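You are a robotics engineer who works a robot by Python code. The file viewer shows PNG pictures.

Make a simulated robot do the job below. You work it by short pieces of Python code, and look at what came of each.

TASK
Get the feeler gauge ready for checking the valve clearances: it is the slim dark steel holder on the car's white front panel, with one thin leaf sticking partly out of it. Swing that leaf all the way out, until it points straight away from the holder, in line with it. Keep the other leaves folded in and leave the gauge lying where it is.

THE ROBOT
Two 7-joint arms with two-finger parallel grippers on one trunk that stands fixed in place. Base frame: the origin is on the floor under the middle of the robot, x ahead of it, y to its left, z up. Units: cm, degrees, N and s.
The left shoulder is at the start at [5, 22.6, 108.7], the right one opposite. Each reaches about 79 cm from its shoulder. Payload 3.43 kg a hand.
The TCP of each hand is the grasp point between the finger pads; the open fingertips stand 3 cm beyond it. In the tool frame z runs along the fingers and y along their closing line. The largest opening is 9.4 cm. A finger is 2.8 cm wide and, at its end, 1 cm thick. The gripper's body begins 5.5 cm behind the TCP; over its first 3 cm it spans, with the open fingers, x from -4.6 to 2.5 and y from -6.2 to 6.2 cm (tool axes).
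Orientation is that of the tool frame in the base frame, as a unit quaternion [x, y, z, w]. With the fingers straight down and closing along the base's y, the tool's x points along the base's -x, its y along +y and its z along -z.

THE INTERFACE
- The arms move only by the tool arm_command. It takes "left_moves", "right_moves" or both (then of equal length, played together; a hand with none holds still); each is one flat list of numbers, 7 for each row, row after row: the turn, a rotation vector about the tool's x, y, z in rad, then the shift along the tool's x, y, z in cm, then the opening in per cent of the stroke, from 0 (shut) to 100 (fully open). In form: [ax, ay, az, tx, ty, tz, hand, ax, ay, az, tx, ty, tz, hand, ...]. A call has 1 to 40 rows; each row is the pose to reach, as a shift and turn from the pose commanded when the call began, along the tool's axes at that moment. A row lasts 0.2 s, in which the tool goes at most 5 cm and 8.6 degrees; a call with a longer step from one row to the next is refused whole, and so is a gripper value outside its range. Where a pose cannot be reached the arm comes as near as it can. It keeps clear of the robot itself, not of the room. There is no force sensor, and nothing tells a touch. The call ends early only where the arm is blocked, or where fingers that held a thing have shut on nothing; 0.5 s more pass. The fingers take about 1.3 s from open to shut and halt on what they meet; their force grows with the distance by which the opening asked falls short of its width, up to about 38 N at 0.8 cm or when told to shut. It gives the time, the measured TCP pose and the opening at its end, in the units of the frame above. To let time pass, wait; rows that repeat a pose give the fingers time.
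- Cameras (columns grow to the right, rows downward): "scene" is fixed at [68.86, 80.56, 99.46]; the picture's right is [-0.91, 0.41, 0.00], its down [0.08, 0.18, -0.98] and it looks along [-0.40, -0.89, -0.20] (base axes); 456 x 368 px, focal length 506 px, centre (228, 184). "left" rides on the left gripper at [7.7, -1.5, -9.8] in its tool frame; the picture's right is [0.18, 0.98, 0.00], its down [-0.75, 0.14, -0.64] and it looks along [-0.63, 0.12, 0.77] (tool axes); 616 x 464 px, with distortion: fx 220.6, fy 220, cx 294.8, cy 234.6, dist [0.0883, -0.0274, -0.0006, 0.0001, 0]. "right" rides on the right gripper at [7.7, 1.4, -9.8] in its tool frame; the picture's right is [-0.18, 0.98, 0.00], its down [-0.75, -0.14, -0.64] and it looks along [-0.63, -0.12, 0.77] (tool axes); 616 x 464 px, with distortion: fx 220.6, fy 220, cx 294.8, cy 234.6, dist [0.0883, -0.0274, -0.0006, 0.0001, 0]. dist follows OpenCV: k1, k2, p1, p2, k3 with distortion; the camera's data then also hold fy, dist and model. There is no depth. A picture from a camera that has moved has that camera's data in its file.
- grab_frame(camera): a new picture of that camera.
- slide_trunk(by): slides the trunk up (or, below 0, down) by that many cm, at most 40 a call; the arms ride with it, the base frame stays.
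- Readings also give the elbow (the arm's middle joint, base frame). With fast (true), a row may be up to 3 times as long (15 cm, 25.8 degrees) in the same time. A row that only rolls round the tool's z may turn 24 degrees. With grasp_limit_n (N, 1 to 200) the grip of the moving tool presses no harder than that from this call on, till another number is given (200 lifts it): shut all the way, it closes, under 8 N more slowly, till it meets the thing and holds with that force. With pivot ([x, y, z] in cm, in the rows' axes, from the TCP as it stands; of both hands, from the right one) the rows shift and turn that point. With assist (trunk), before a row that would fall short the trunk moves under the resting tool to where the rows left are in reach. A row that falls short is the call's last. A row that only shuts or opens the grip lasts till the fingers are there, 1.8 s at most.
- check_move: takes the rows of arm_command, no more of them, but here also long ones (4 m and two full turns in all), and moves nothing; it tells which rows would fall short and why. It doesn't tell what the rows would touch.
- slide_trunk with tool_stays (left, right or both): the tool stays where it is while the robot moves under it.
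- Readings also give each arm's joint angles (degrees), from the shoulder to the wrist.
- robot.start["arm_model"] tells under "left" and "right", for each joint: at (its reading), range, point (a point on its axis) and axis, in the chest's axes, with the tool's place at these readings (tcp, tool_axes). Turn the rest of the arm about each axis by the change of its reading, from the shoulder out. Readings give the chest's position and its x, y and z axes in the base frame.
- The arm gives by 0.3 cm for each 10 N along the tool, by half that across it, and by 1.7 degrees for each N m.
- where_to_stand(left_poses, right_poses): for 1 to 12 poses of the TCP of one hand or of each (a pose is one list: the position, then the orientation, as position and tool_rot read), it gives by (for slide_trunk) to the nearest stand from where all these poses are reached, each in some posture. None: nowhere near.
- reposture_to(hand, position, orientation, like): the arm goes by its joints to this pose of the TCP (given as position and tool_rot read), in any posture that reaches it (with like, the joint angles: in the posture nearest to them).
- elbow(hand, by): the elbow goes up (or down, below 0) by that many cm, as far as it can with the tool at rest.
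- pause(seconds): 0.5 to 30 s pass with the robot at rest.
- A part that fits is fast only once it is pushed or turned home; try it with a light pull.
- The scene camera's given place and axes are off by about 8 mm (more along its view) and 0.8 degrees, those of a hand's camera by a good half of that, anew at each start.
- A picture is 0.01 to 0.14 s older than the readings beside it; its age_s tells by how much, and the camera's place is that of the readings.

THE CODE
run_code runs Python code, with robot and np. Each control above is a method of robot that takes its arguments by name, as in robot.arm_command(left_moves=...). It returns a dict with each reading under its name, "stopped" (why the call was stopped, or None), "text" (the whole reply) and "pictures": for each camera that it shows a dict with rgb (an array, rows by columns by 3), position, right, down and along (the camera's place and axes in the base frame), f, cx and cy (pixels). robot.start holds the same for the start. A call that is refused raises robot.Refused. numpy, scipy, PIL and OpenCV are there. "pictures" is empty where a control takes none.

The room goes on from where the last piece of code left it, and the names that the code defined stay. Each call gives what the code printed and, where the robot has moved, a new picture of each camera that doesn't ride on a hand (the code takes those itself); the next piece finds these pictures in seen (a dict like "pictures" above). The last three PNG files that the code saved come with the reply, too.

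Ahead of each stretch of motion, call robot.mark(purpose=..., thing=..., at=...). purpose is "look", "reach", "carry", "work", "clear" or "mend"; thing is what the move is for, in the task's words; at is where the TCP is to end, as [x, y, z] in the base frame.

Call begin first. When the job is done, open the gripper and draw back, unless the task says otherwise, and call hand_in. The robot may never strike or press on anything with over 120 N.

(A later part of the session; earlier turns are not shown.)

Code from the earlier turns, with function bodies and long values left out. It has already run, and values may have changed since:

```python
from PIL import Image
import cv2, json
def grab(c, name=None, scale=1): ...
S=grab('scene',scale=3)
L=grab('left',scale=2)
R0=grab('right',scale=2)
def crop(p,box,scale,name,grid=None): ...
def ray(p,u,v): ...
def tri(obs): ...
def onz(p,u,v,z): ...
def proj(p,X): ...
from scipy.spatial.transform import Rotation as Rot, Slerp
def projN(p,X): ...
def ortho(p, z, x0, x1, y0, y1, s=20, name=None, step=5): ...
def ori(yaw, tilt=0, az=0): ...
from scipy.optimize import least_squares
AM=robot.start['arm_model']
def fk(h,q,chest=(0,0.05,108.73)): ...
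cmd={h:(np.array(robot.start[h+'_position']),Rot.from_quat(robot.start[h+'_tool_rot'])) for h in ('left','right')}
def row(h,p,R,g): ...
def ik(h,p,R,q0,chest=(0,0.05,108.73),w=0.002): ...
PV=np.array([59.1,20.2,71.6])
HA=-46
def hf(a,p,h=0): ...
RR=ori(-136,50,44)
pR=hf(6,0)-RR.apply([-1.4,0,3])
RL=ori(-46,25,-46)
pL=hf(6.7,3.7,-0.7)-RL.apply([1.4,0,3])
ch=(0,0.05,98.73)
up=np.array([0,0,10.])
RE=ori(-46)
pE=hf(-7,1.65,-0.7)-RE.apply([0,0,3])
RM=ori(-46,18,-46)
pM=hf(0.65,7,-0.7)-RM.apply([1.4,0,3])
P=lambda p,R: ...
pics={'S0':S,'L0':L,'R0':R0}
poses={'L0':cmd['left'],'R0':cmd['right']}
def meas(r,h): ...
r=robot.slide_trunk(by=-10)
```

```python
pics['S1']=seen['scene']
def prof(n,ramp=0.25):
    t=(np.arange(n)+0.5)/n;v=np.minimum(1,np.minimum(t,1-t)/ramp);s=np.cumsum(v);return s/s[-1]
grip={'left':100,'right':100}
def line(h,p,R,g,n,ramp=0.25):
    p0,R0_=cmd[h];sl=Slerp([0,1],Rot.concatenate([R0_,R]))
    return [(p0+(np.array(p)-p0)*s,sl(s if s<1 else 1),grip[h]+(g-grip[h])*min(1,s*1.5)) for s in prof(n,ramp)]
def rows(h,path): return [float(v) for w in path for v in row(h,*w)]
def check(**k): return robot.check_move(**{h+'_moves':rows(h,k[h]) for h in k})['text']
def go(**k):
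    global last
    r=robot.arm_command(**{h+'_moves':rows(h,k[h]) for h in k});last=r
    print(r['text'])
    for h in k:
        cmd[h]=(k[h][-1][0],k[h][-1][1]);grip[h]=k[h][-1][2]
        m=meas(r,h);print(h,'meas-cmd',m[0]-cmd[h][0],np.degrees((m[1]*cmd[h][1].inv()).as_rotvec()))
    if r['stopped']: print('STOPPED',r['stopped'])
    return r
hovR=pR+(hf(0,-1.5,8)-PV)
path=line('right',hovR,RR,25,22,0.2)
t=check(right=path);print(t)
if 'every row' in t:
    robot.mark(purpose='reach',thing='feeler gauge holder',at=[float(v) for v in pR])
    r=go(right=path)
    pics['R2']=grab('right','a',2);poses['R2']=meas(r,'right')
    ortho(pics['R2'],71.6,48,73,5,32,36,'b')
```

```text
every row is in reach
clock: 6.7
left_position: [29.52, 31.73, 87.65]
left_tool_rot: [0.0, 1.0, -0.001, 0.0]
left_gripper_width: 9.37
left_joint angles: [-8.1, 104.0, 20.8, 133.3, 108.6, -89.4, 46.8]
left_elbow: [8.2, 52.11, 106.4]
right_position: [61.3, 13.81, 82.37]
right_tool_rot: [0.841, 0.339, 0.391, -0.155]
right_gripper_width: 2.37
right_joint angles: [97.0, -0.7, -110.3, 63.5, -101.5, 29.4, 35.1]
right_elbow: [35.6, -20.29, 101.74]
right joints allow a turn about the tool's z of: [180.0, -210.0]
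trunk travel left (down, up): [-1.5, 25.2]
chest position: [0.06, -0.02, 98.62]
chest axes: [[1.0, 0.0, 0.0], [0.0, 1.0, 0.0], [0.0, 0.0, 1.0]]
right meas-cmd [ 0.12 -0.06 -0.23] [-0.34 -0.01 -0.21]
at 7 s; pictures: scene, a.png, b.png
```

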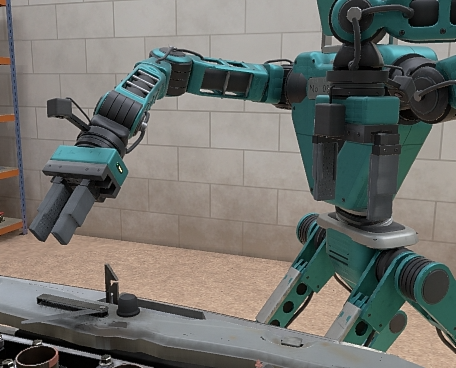

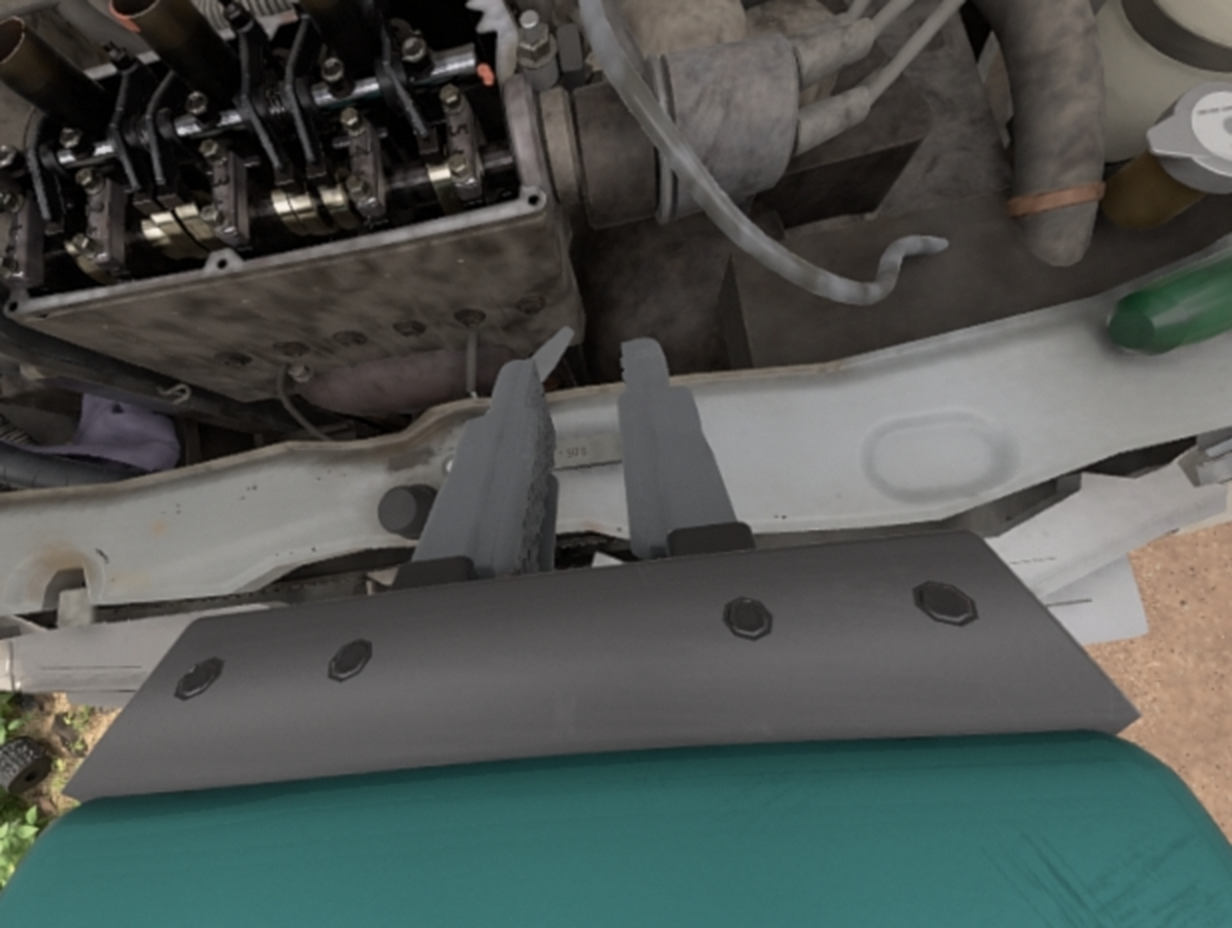

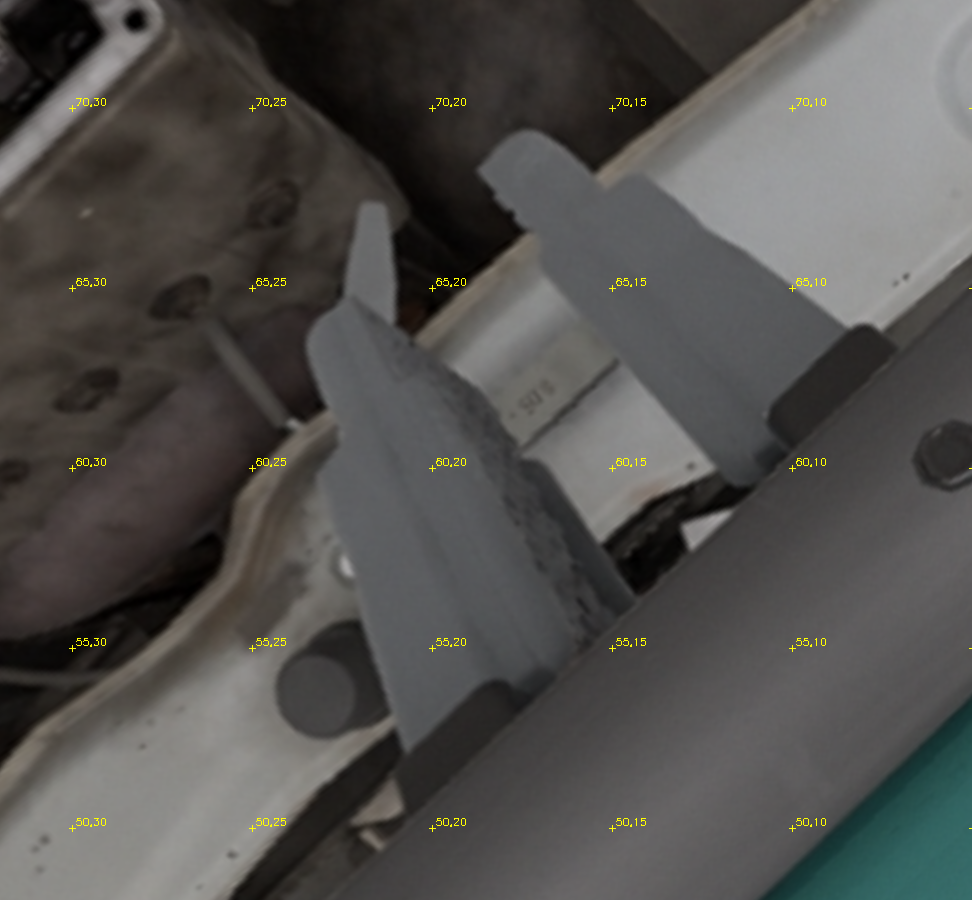

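```python
pics['S2']=seen['scene']
def zoom(p,box,scale,name,step=10,gain=1):
    im=np.array(Image.fromarray(p['rgb']).crop(box).resize(((box[2]-box[0])*scale,(box[3]-box[1])*scale),Image.BICUBIC))
    im=np.clip(im.astype(float)*gain,0,255).astype('u1').copy()
    for u in range(int(np.ceil(box[0]/step)*step),box[2],step):
        x=int((u+0.5-box[0])*scale);cv2.line(im,(x,0),(x,8),(255,255,0));cv2.putText(im,str(u),(x-12,20),0,0.4,(255,255,0))
        for v in range(int(np.ceil(box[1]/step)*step),box[3],step):
            y=int((v+0.5-box[1])*scale);cv2.circle(im,(x,y),1,(255,255,0),-1)
    for v in range(int(np.ceil(box[1]/step)*step),box[3],step):
        y=int((v+0.5-box[1])*scale);cv2.putText(im,str(v),(0,y+4),0,0.4,(255,255,0))
    if name: Image.fromarray(im).save(name+'.png')
    return im
R2=pics['R2']
print(tri([(L,220.5,251),(R2,224.8,232.6)]),tri([(S,102,307),(L,220.5,251),(R2,224.8,232.6)]))
zoom(R2,(20,140,330,320),5,'a');zoom(L,(180,150,380,295),7,'b');zoom(pics['R1'],(430,90,616,260),7,'c')
```

```text
(array([57.37, 21.04, 73.49]), [0.38, 0.38]) (array([58.31, 21.09, 72.51]), [1.09, 0.63, 1.1])
at 7 s; pictures: a.png, b.png, c.png
```

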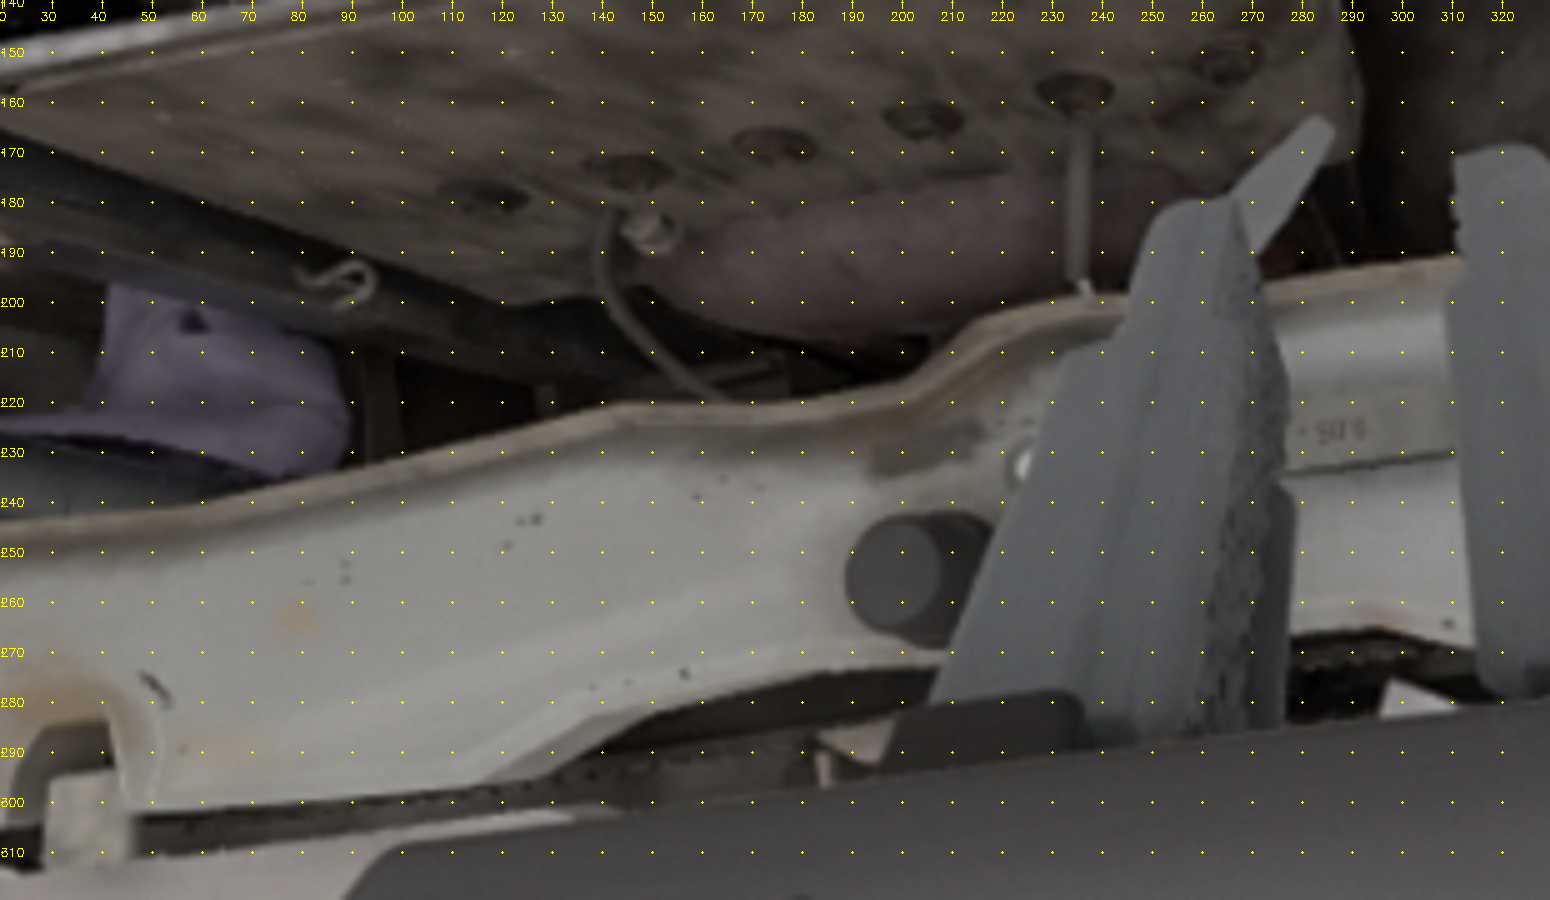

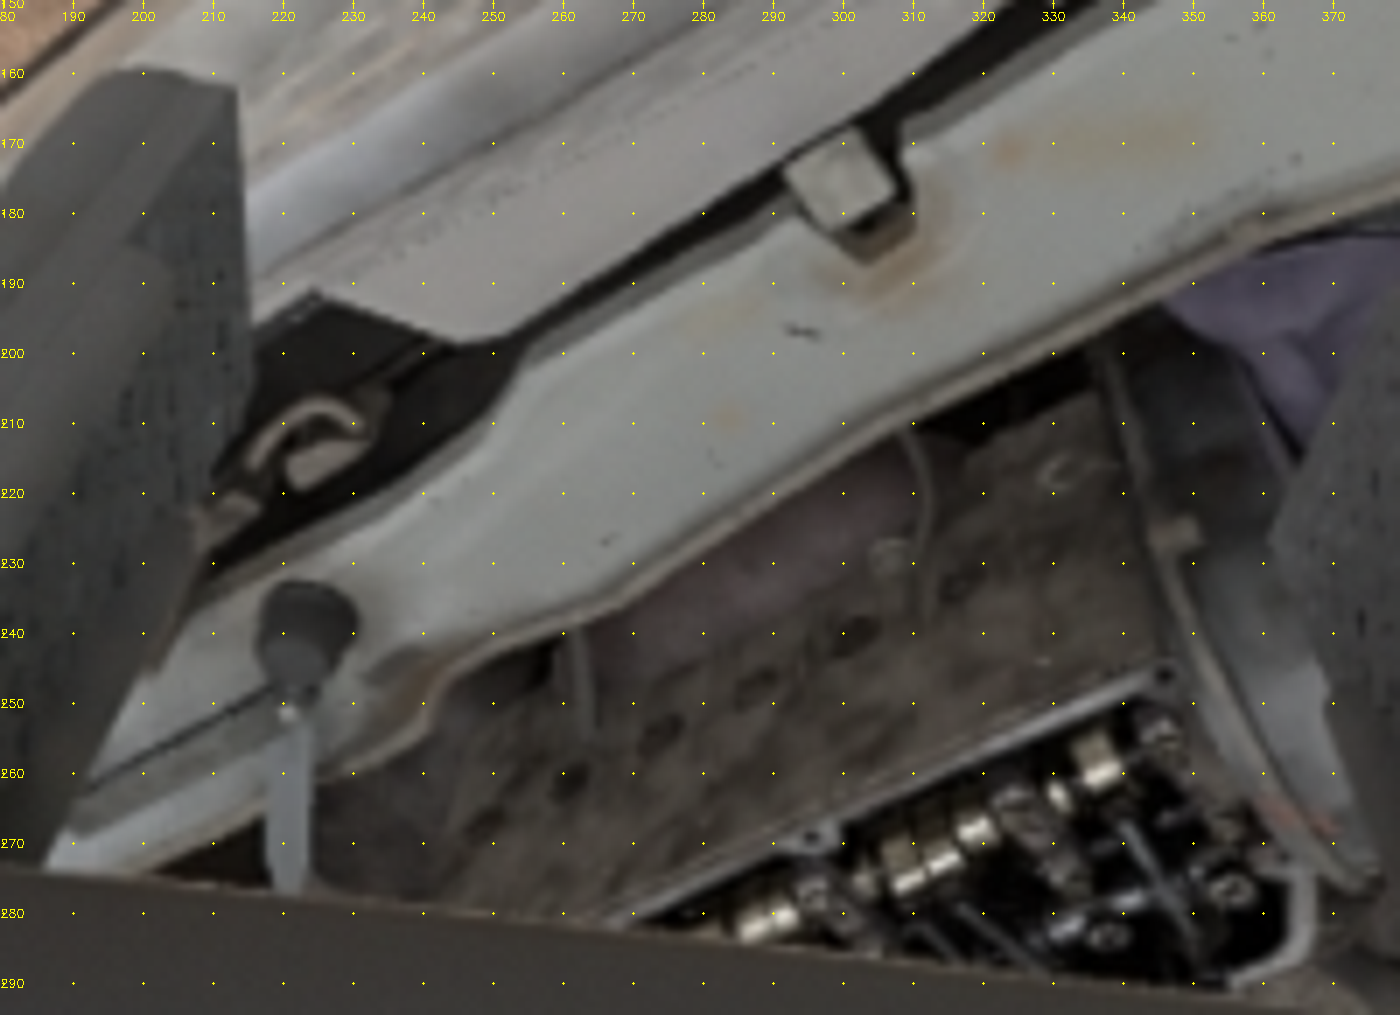

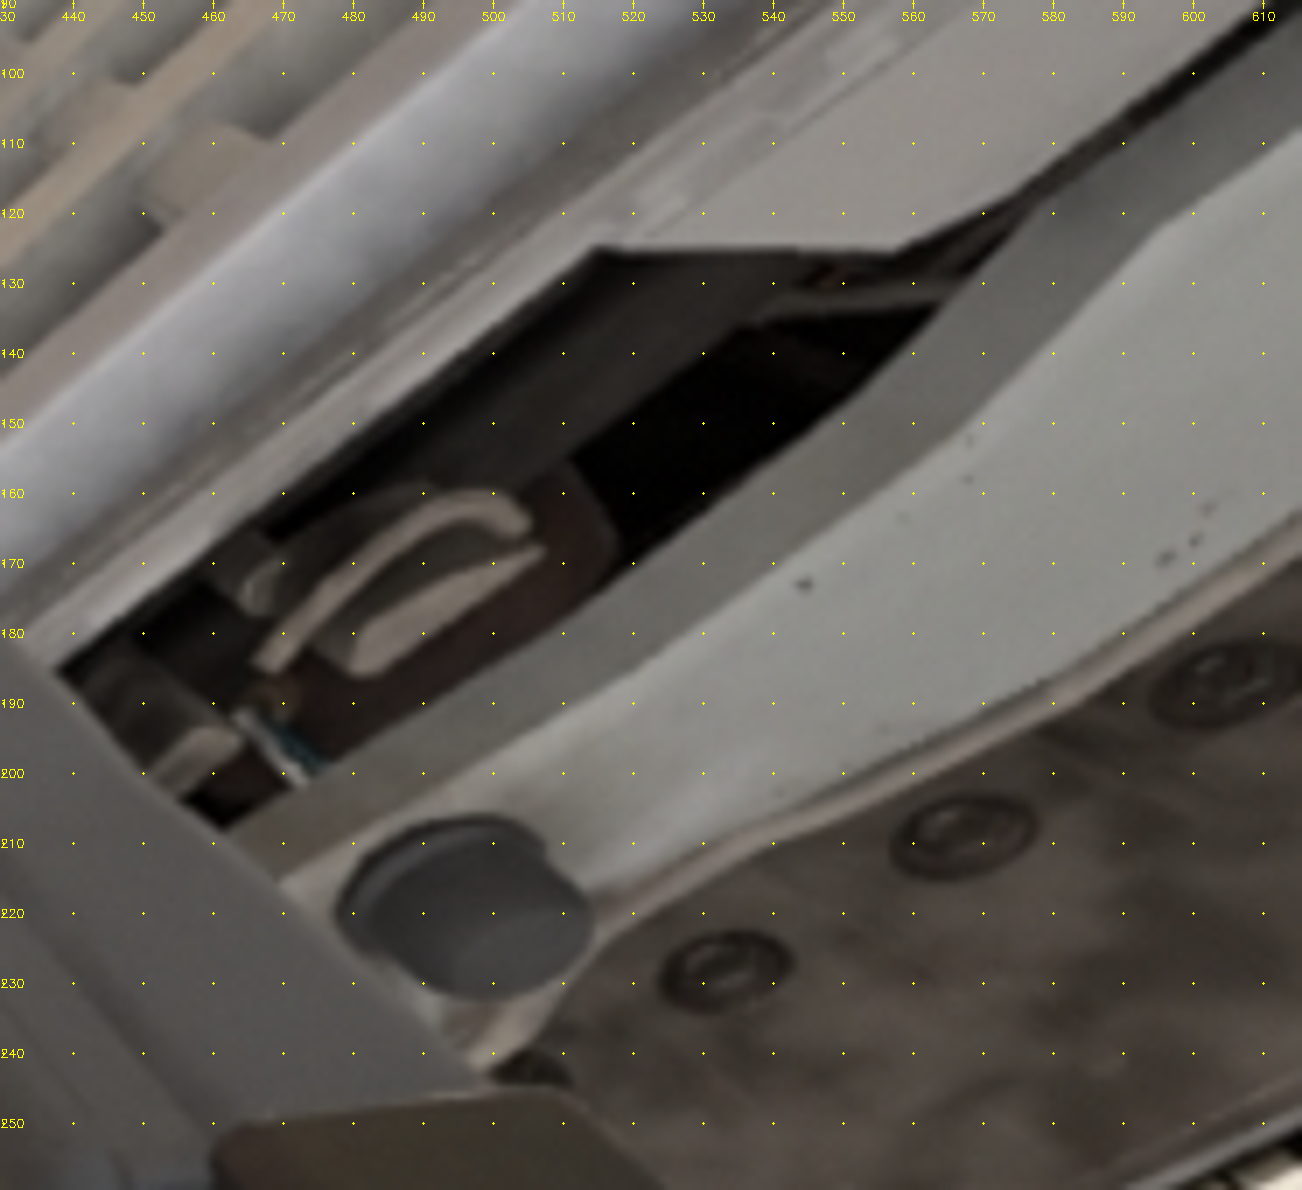

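```python
PV=np.array([57.4,21.6,73.2])
RL=ori(-46,22,-46);pL=hf(6.7,3.7,-0.7)-RL.apply([1.4,0,3])
hovL=pL+(hf(-3,3.5,9)-PV);print(pL,hovL)
qL=np.array(last['left_joint angles'])
for q0 in ([60,5,0,60,20,-90,-40],[65,20,30,60,40,-80,-40],[70,30,50,60,60,-80,-30],[80,35,70,60,80,-80,-30],[90,35,90,60,90,-80,-30],[105,35,110,60,110,-80,-30],qL):
    q,e,el=ik('left',hovL,RL,np.array(q0,float),ch)
    print(q,round(e,3),el)
    print('   ',np.array([fk('left',qL+(q-qL)*s,ch)[0] for s in np.linspace(0,1,7)]).round(0).tolist())
```

```text
[64.84 19.23 75.81] [65.27 23.81 84.81]
[  68.91    7.69   -1.12   50.31   21.75 -104.28  -44.09] 0.0 [33.82 26.64 89.76]
    [[29.0, 32.0, 88.0], [38.0, 39.0, 91.0], [43.0, 46.0, 91.0], [49.0, 49.0, 87.0], [55.0, 45.0, 84.0], [62.0, 36.0, 82.0], [65.0, 24.0, 85.0]]
[  68.91    7.83   -1.42   50.31   22.09 -104.22  -43.95] 0.001 [33.81 26.7  89.77]
    [[29.0, 32.0, 88.0], [37.0, 39.0, 91.0], [43.0, 46.0, 91.0], [49.0, 49.0, 87.0], [55.0, 45.0, 84.0], [62.0, 36.0, 82.0], [65.0, 24.0, 85.0]]
[  69.03    9.75   -5.62   50.31   26.69 -103.4   -42.09] 0.001 [33.71 27.56 89.87]
    [[29.0, 32.0, 88.0], [37.0, 39.0, 90.0], [43.0, 45.0, 90.0], [49.0, 48.0, 87.0], [55.0, 44.0, 83.0], [62.0, 36.0, 82.0], [65.0, 24.0, 85.0]]
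[  69.12   10.5    -7.27   50.31   28.47 -103.04  -41.38] 0.001 [33.66 27.9  89.92]
    [[29.0, 32.0, 88.0], [37.0, 39.0, 90.0], [43.0, 45.0, 90.0], [49.0, 47.0, 87.0], [55.0, 44.0, 83.0], [62.0, 35.0, 82.0], [65.0, 24.0, 85.0]]
[  68.97    9.02   -4.03   50.31   24.95 -103.73  -42.79] 0.001 [33.75 27.24 89.82]
    [[29.0, 32.0, 88.0], [37.0, 39.0, 91.0], [43.0, 45.0, 90.0], [49.0, 48.0, 87.0], [55.0, 45.0, 83.0], [62.0, 36.0, 82.0], [65.0, 24.0, 85.0]]
[ 86.51 -13.31 147.     2.   164.   -71.22 -13.03] 21.057 [34.66 16.68 95.23]
    [[29.0, 32.0, 88.0], [36.0, 36.0, 108.0], [27.0, 52.0, 121.0], [17.0, 70.0, 111.0], [25.0, 75.0, 86.0], [51.0, 57.0, 71.0], [71.0, 21.0, 82.0]]
[-66.   147.    49.24  63.93 131.6  -52.74 -30.44] 2.407 [ 29.57  37.88 108.24]
    [[29.0, 32.0, 88.0], [34.0, 33.0, 88.0], [40.0, 33.0, 89.0], [46.0, 33.0, 89.0], [52.0, 31.0, 89.0], [58.0, 28.0, 87.0], [63.0, 24.0, 85.0]]
at 7 s; pictures: none, as the robot has not moved
```

```python
for q0 in ([75,20,-40,55,60,-90,-30],[80,25,-60,55,80,-85,-25],[90,28,-85,55,105,-75,-20],[100,28,-105,55,125,-70,-20],[110,22,-130,55,150,-60,-25]):
    q,e,el=ik('left',hovL,RL,np.array(q0,float),ch)
    print(q,round(e,3),el)
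    print('   ',np.array([fk('left',qL+(q-qL)*s,ch)[0] for s in np.linspace(0,1,7)]).round(0).tolist())
```

```text
[ 74.93  23.31 -39.79  50.33  60.53 -92.93 -31.02] 0.0 [32.84 33.45 92.83]
    [[29.0, 32.0, 88.0], [36.0, 37.0, 89.0], [42.0, 41.0, 87.0], [48.0, 42.0, 84.0], [55.0, 38.0, 81.0], [61.0, 31.0, 82.0], [65.0, 24.0, 85.0]]
[ 81.85  28.52 -60.51  50.33  78.06 -85.1  -28.06] 0.0 [32.39 35.58 95.8 ]
    [[29.0, 32.0, 88.0], [35.0, 37.0, 88.0], [41.0, 39.0, 85.0], [47.0, 39.0, 82.0], [54.0, 35.0, 80.0], [60.0, 29.0, 81.0], [65.0, 24.0, 85.0]]
[ 92.81  31.24 -87.61  50.35  99.49 -74.91 -27.83] 0.0 [ 31.98  36.65 100.13]
    [[29.0, 32.0, 88.0], [35.0, 35.0, 87.0], [40.0, 37.0, 84.0], [46.0, 34.0, 80.0], [53.0, 30.0, 79.0], [59.0, 26.0, 79.0], [65.0, 24.0, 85.0]]
[ 101.62   30.15 -108.79   50.35  116.9   -67.41  -30.42] 0.0 [ 31.8   36.23 103.58]
    [[29.0, 32.0, 88.0], [34.0, 34.0, 86.0], [39.0, 34.0, 82.0], [46.0, 31.0, 79.0], [52.0, 26.0, 77.0], [58.0, 23.0, 78.0], [65.0, 24.0, 85.0]]
[ 111.05   24.97 -134.66   50.36  141.45  -59.53  -37.58] 0.0 [ 31.78  34.14 107.52]
    [[29.0, 32.0, 88.0], [33.0, 33.0, 85.0], [38.0, 30.0, 81.0], [44.0, 25.0, 77.0], [49.0, 19.0, 75.0], [56.0, 19.0, 76.0], [65.0, 24.0, 85.0]]
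at 7 s; pictures: none, as the robot has not moved
```

```python
print('lug mid',tri([(R2,111,131),(L,295.5,269.5),(R0,570,191)]))
print('lug left',tri([(R2,6.5,153),(L,346,246)]))
print('tube',tri([(R2,62,4),(S,37,356)]),tri([(R2,5,17),(S,37,356)]))
print('tube R0',tri([(R0,553,279),(S,37,356)]),tri([(R0,553,279),(R2,62,4)]))
print('bolt',tri([(R2,105,74),(S,106,359)]),tri([(R2,175,60),(S,106,359)]),tri([(R2,44,90),(S,106,359)]))
print('dot',tri([(R2,156.4,274.2),(pics['R1'],544.3,173)]),tri([(R2,127,243.5),(pics['R1'],596,169.3),(L,266.2,226.8)]))
print('scratch',tri([(R2,50.8,277),(L,294,197)]))
```

```text
lug mid (array([58.42, 37.56, 74.66]), [0.56, 0.39, 0.74])
lug left (array([50.01, 46.1 , 74.81]), [0.3, 0.3])
tube (array([66.81, 44.47, 79.8 ]), [1.07, 1.07]) (array([64.77, 46.49, 81.02]), [3.15, 3.15])
tube R0 (array([69.49, 38.25, 78.56]), [2.45, 2.45]) (array([63.35, 29.86, 85.7 ]), [0.42, 0.42])
bolt (array([62.82, 40.71, 76.41]), [0.43, 0.43]) (array([65.33, 37.  , 75.16]), [3.54, 3.54]) (array([60.5 , 42.17, 77.64]), [2.15, 2.15])
dot (array([49.26, 25.54, 71.4 ]), [0.14, 0.14]) (array([49.76, 29.86, 72.11]), [0.42, 0.37, 0.32])
scratch (array([42.18, 34.12, 72.4 ]), [0.38, 0.38])
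at 7 s; pictures: none, as the robot has not moved
```

```python
def handpts(p,R,w=9.4):
    P=[[x,s*y,3] for x in(-1.4,1.4) for s in(-1,1) for y in(w/2,w/2+1)]
    return p+R.apply(P)
for tgt in ([56,26,88],[58,27,89],[54,27,87]):
  for q0 in ([65,25,-30,70,50,-95,-30],[75,35,-55,70,75,-85,-20],[90,40,-85,70,105,-75,-20]):
    q,e,el=ik('left',np.array(tgt),RL,np.array(q0,float),ch)
    print(tgt,q,round(e,3),el)
    T=[fk('left',qL+(q-qL)*s,ch) for s in np.linspace(0,1,7)]
    print('   ',np.array([t[0] for t in T]).round(0).tolist(),min(handpts(t[0],t[1])[:,2].min() for t in T).round(1))
```

```text
[56, 26, 88] [  60.89   31.94  -23.39   83.27   59.56 -109.92  -20.12] 0.0 [28.79 38.01 87.59]
    [[29.0, 32.0, 88.0], [34.0, 36.0, 88.0], [38.0, 39.0, 88.0], [42.0, 39.0, 86.0], [47.0, 37.0, 85.0], [52.0, 33.0, 86.0], [56.0, 26.0, 88.0]] 81.1
[56, 26, 88] [ 74.53  45.71 -52.34  83.28  80.64 -93.08 -13.92] 0.0 [26.87 43.25 93.94]
    [[29.0, 32.0, 88.0], [33.0, 35.0, 88.0], [37.0, 37.0, 87.0], [42.0, 37.0, 86.0], [47.0, 34.0, 85.0], [51.0, 30.0, 86.0], [56.0, 26.0, 88.0]] 80.2
[56, 26, 88] [ 95.73  51.16 -85.84  83.29  97.75 -77.6  -13.7 ] 0.0 [ 25.5   45.02 100.93]
    [[29.0, 32.0, 88.0], [33.0, 34.0, 87.0], [37.0, 35.0, 86.0], [41.0, 34.0, 85.0], [46.0, 31.0, 84.0], [51.0, 28.0, 85.0], [56.0, 26.0, 88.0]] 79.0
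[58, 27, 89] [  65.17   30.72  -24.43   75.84   58.39 -109.12  -24.06] 0.0 [29.86 37.42 89.24]
    [[29.0, 32.0, 88.0], [34.0, 36.0, 89.0], [39.0, 40.0, 88.0], [43.0, 41.0, 87.0], [48.0, 39.0, 86.0], [54.0, 34.0, 86.0], [58.0, 27.0, 89.0]] 81.5
[58, 27, 89] [ 77.3   43.01 -52.56  75.85  79.99 -94.05 -18.23] 0.0 [28.   42.17 94.79]
    [[29.0, 32.0, 88.0], [34.0, 36.0, 88.0], [38.0, 38.0, 87.0], [43.0, 38.0, 86.0], [48.0, 35.0, 85.0], [53.0, 31.0, 86.0], [58.0, 27.0, 89.0]] 80.4
[58, 27, 89] [ 96.71  48.23 -85.78  75.86  98.9  -79.1  -18.08] 0.0 [ 26.57  43.94 101.41]
    [[29.0, 32.0, 88.0], [33.0, 35.0, 87.0], [38.0, 36.0, 86.0], [42.0, 34.0, 84.0], [48.0, 31.0, 84.0], [53.0, 28.0, 85.0], [58.0, 27.0, 89.0]] 78.8
[54, 27, 87] [  56.52   34.98  -21.34   88.97   61.43 -110.27  -18.89] 0.001 [27.14 39.43 86.32]
    [[29.0, 32.0, 88.0], [33.0, 36.0, 88.0], [37.0, 38.0, 88.0], [41.0, 39.0, 86.0], [45.0, 37.0, 85.0], [50.0, 33.0, 85.0], [54.0, 27.0, 87.0]] 81.0
[54, 27, 87] [ 71.67  50.19 -51.69  88.98  82.04 -91.86 -12.72] 0.0 [25.01 44.94 93.41]
    [[29.0, 32.0, 88.0], [33.0, 35.0, 88.0], [36.0, 36.0, 87.0], [40.0, 36.0, 86.0], [45.0, 34.0, 85.0], [50.0, 31.0, 85.0], [54.0, 27.0, 87.0]] 80.3
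[54, 27, 87] [ 94.54  55.65 -85.65  88.99  97.18 -76.65 -12.61] 0.001 [ 23.73  46.57 100.37]
    [[29.0, 32.0, 88.0], [33.0, 34.0, 87.0], [36.0, 35.0, 86.0], [40.0, 34.0, 85.0], [45.0, 31.0, 84.0], [50.0, 28.0, 85.0], [54.0, 27.0, 87.0]] 79.1
at 7 s; pictures: none, as the robot has not moved
```

```python
robot.mark(purpose='reach',thing='feeler gauge leaf',at=[float(v) for v in pL])
tg=np.array([58,27,89.])
r=robot.reposture_to(hand='left',position=list(tg),orientation=[float(v) for v in RL.as_quat()],like=[77.3,43,-52.6,75.9,80,-94,-18.2]);last=r
print(r['text'])
cmd['left']=(tg,RL)
pics['L2']=grab('left','a',2);poses['L2']=meas(r,'left')
ortho(pics['L2'],73.2,48,73,5,32,36,'b');
```

```text
clock: 10.1
left_position: [57.99, 26.96, 89.12]
left_tool_rot: [0.382, 0.905, -0.072, 0.174]
left_gripper_width: 9.37
left_joint angles: [76.4, 42.4, -50.7, 75.8, 78.6, -95.2, -18.3]
left_elbow: [28.37, 41.97, 94.37]
right_position: [61.29, 13.83, 82.38]
right_tool_rot: [0.84, 0.341, 0.391, -0.156]
right_gripper_width: 2.37
right_joint angles: [97.0, -0.8, -110.6, 63.4, -101.5, 29.2, 35.3]
right_elbow: [35.02, -20.51, 102.07]
trunk travel left (down, up): [-1.5, 25.2]
chest position: [-0.08, 0.03, 98.65]
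chest axes: [[1.0, 0.0, 0.0], [0.0, 1.0, -0.0001], [0.0, 0.0001, 1.0]]
at 10 s; pictures: scene, a.png, b.png
```

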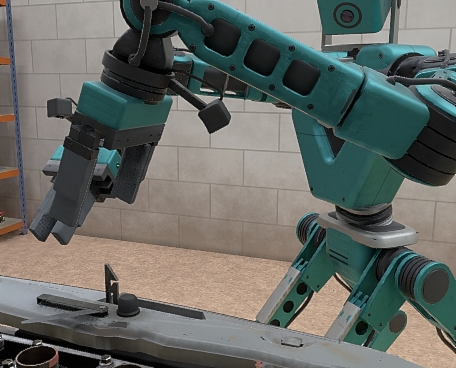

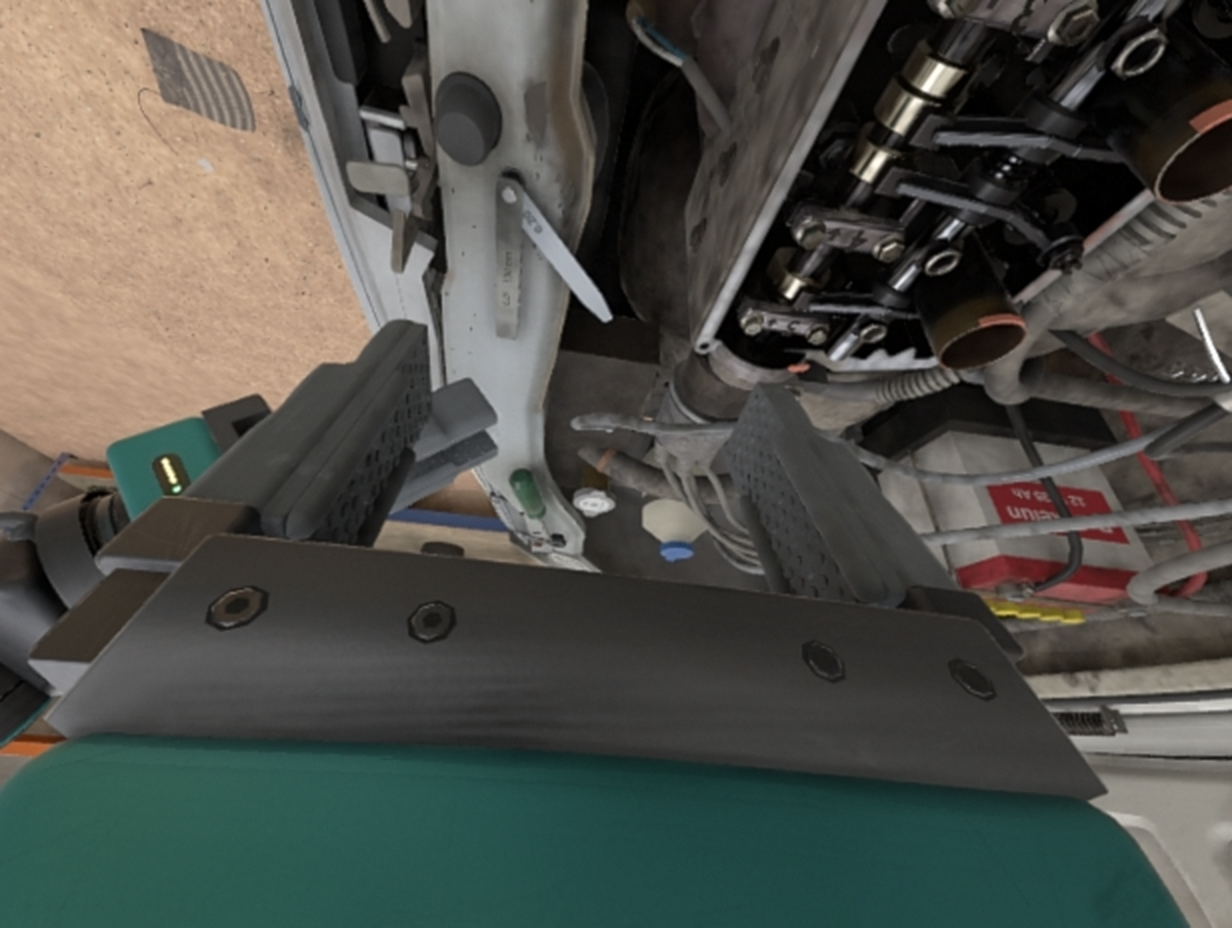

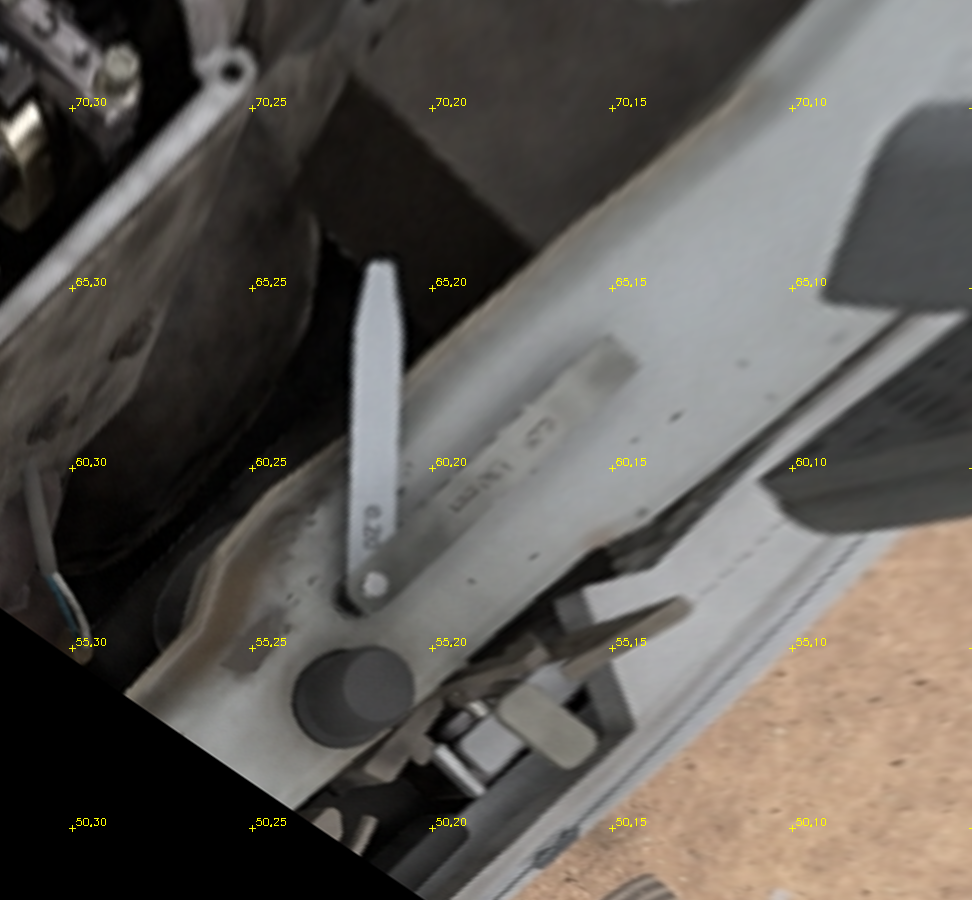

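```python
pics['S3']=seen['scene'];L2=pics['L2']
pics['R3']=grab('right','r3',2);poses['R3']=meas(last,'right')
zoom(L2,(165,25,320,180),8,'a',gain=1.3);zoom(L2,(170,140,420,290),6,'b',gain=1.4)
```

```text
at 10 s; pictures: r3.png, a.png, b.png
```

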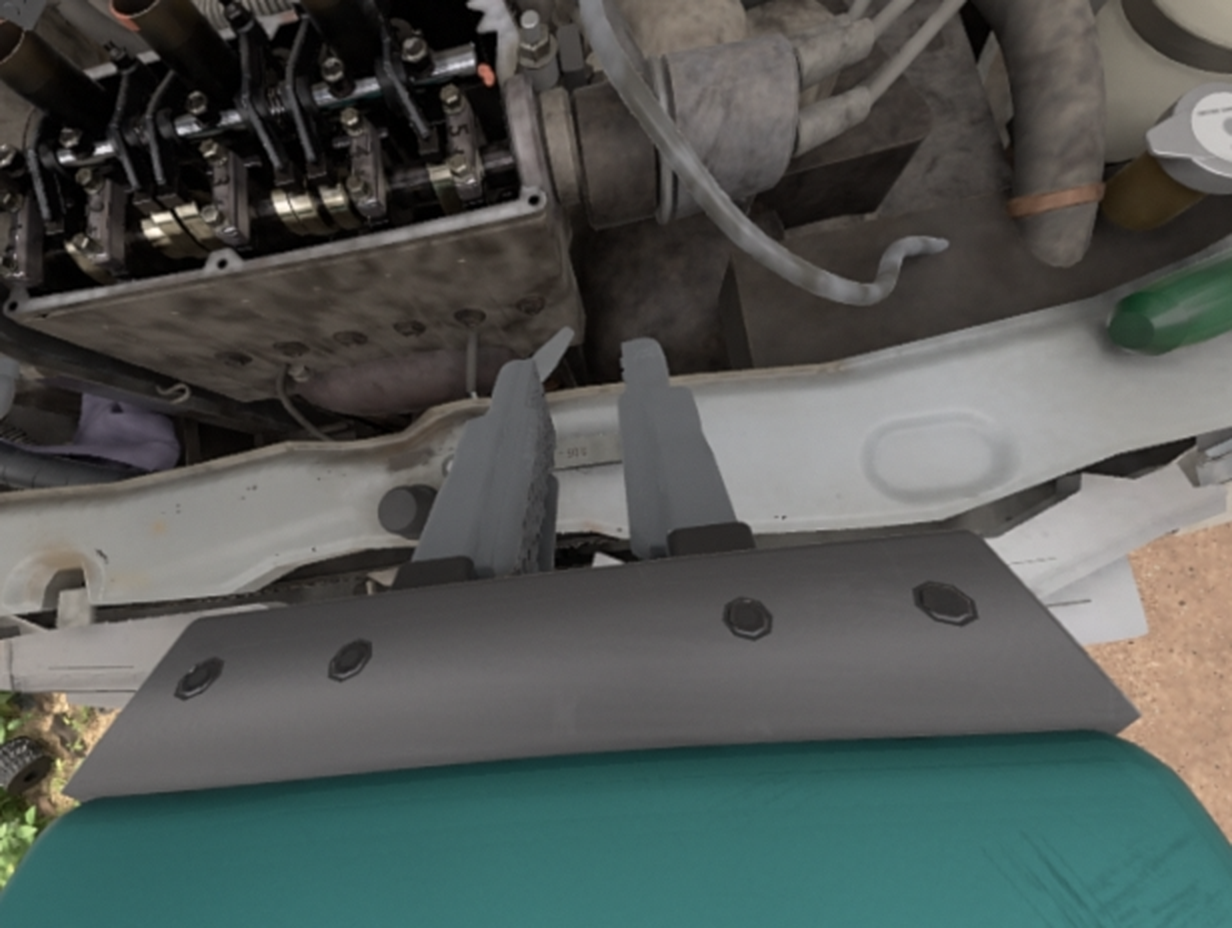

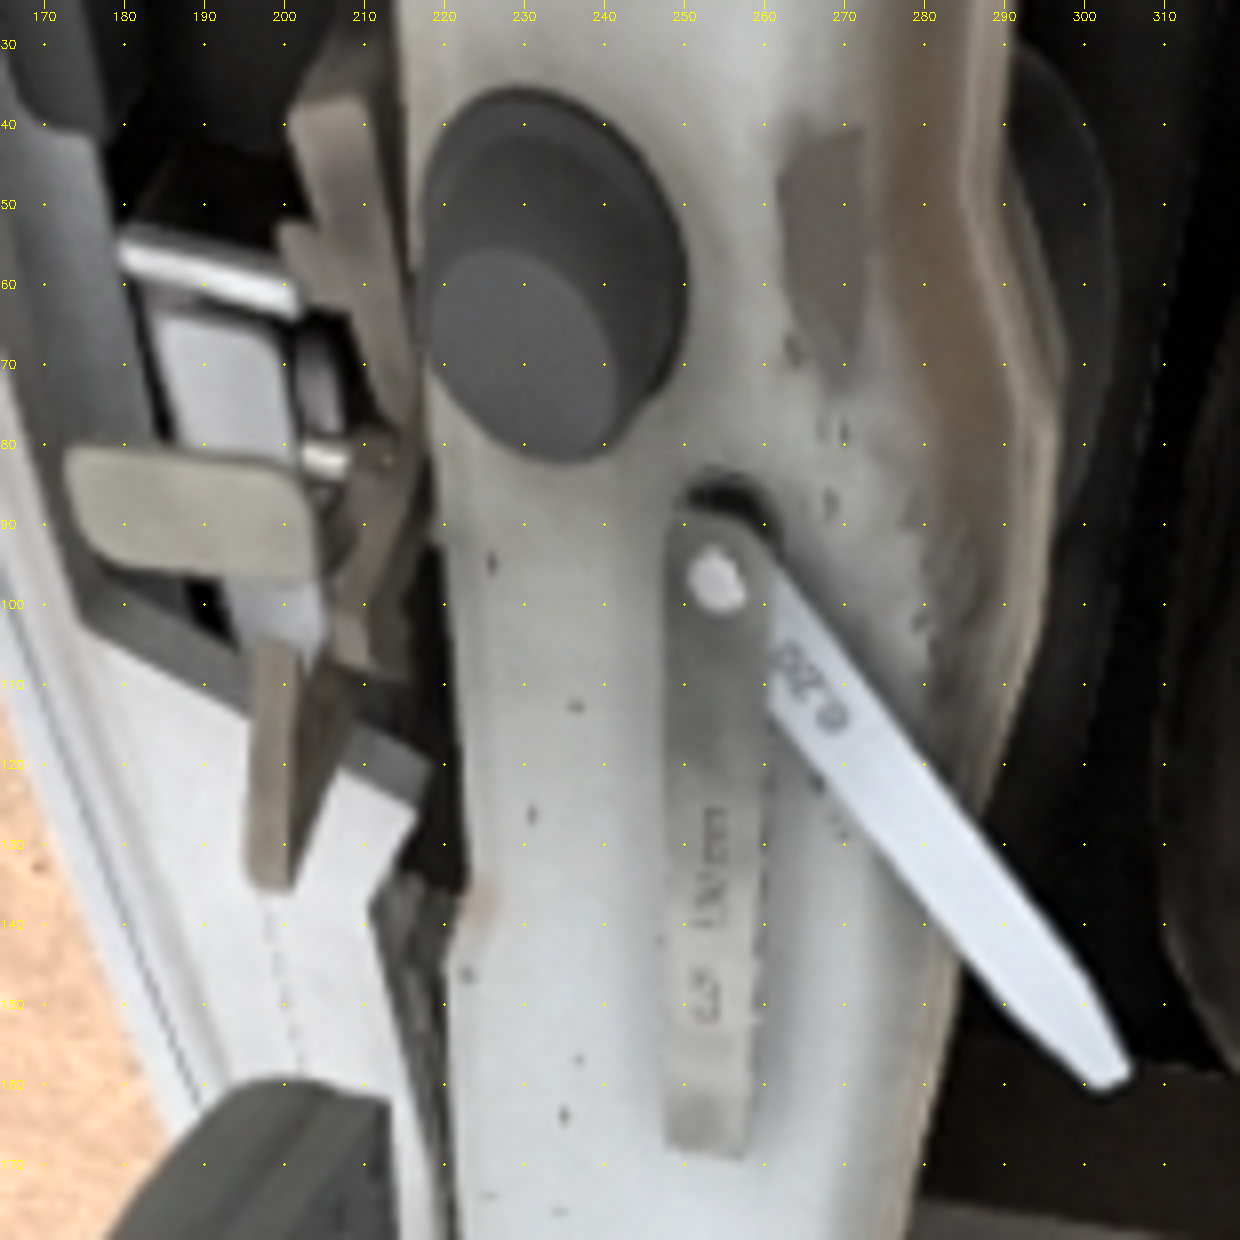

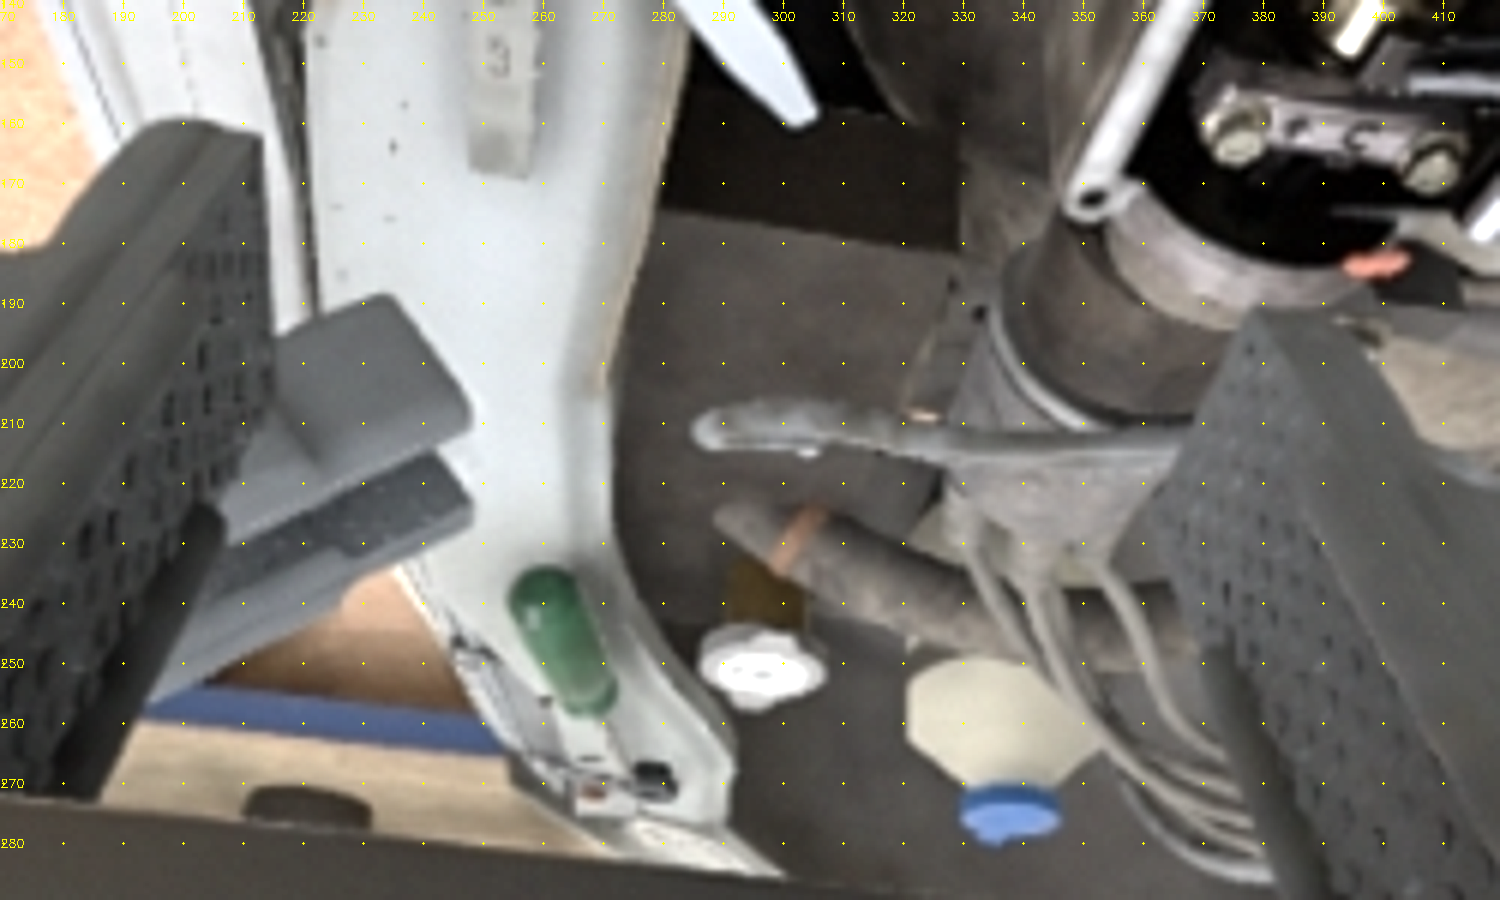

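```python
zoom(R0,(170,130,430,280),6,'a',gain=1.4);zoom(pics['S2'],(10,190,170,368),7,'b',gain=1.3);zoom(R2,(0,0,310,170),5,'c',gain=1.4);
```

```text
at 10 s; pictures: a.png, b.png, c.png
```

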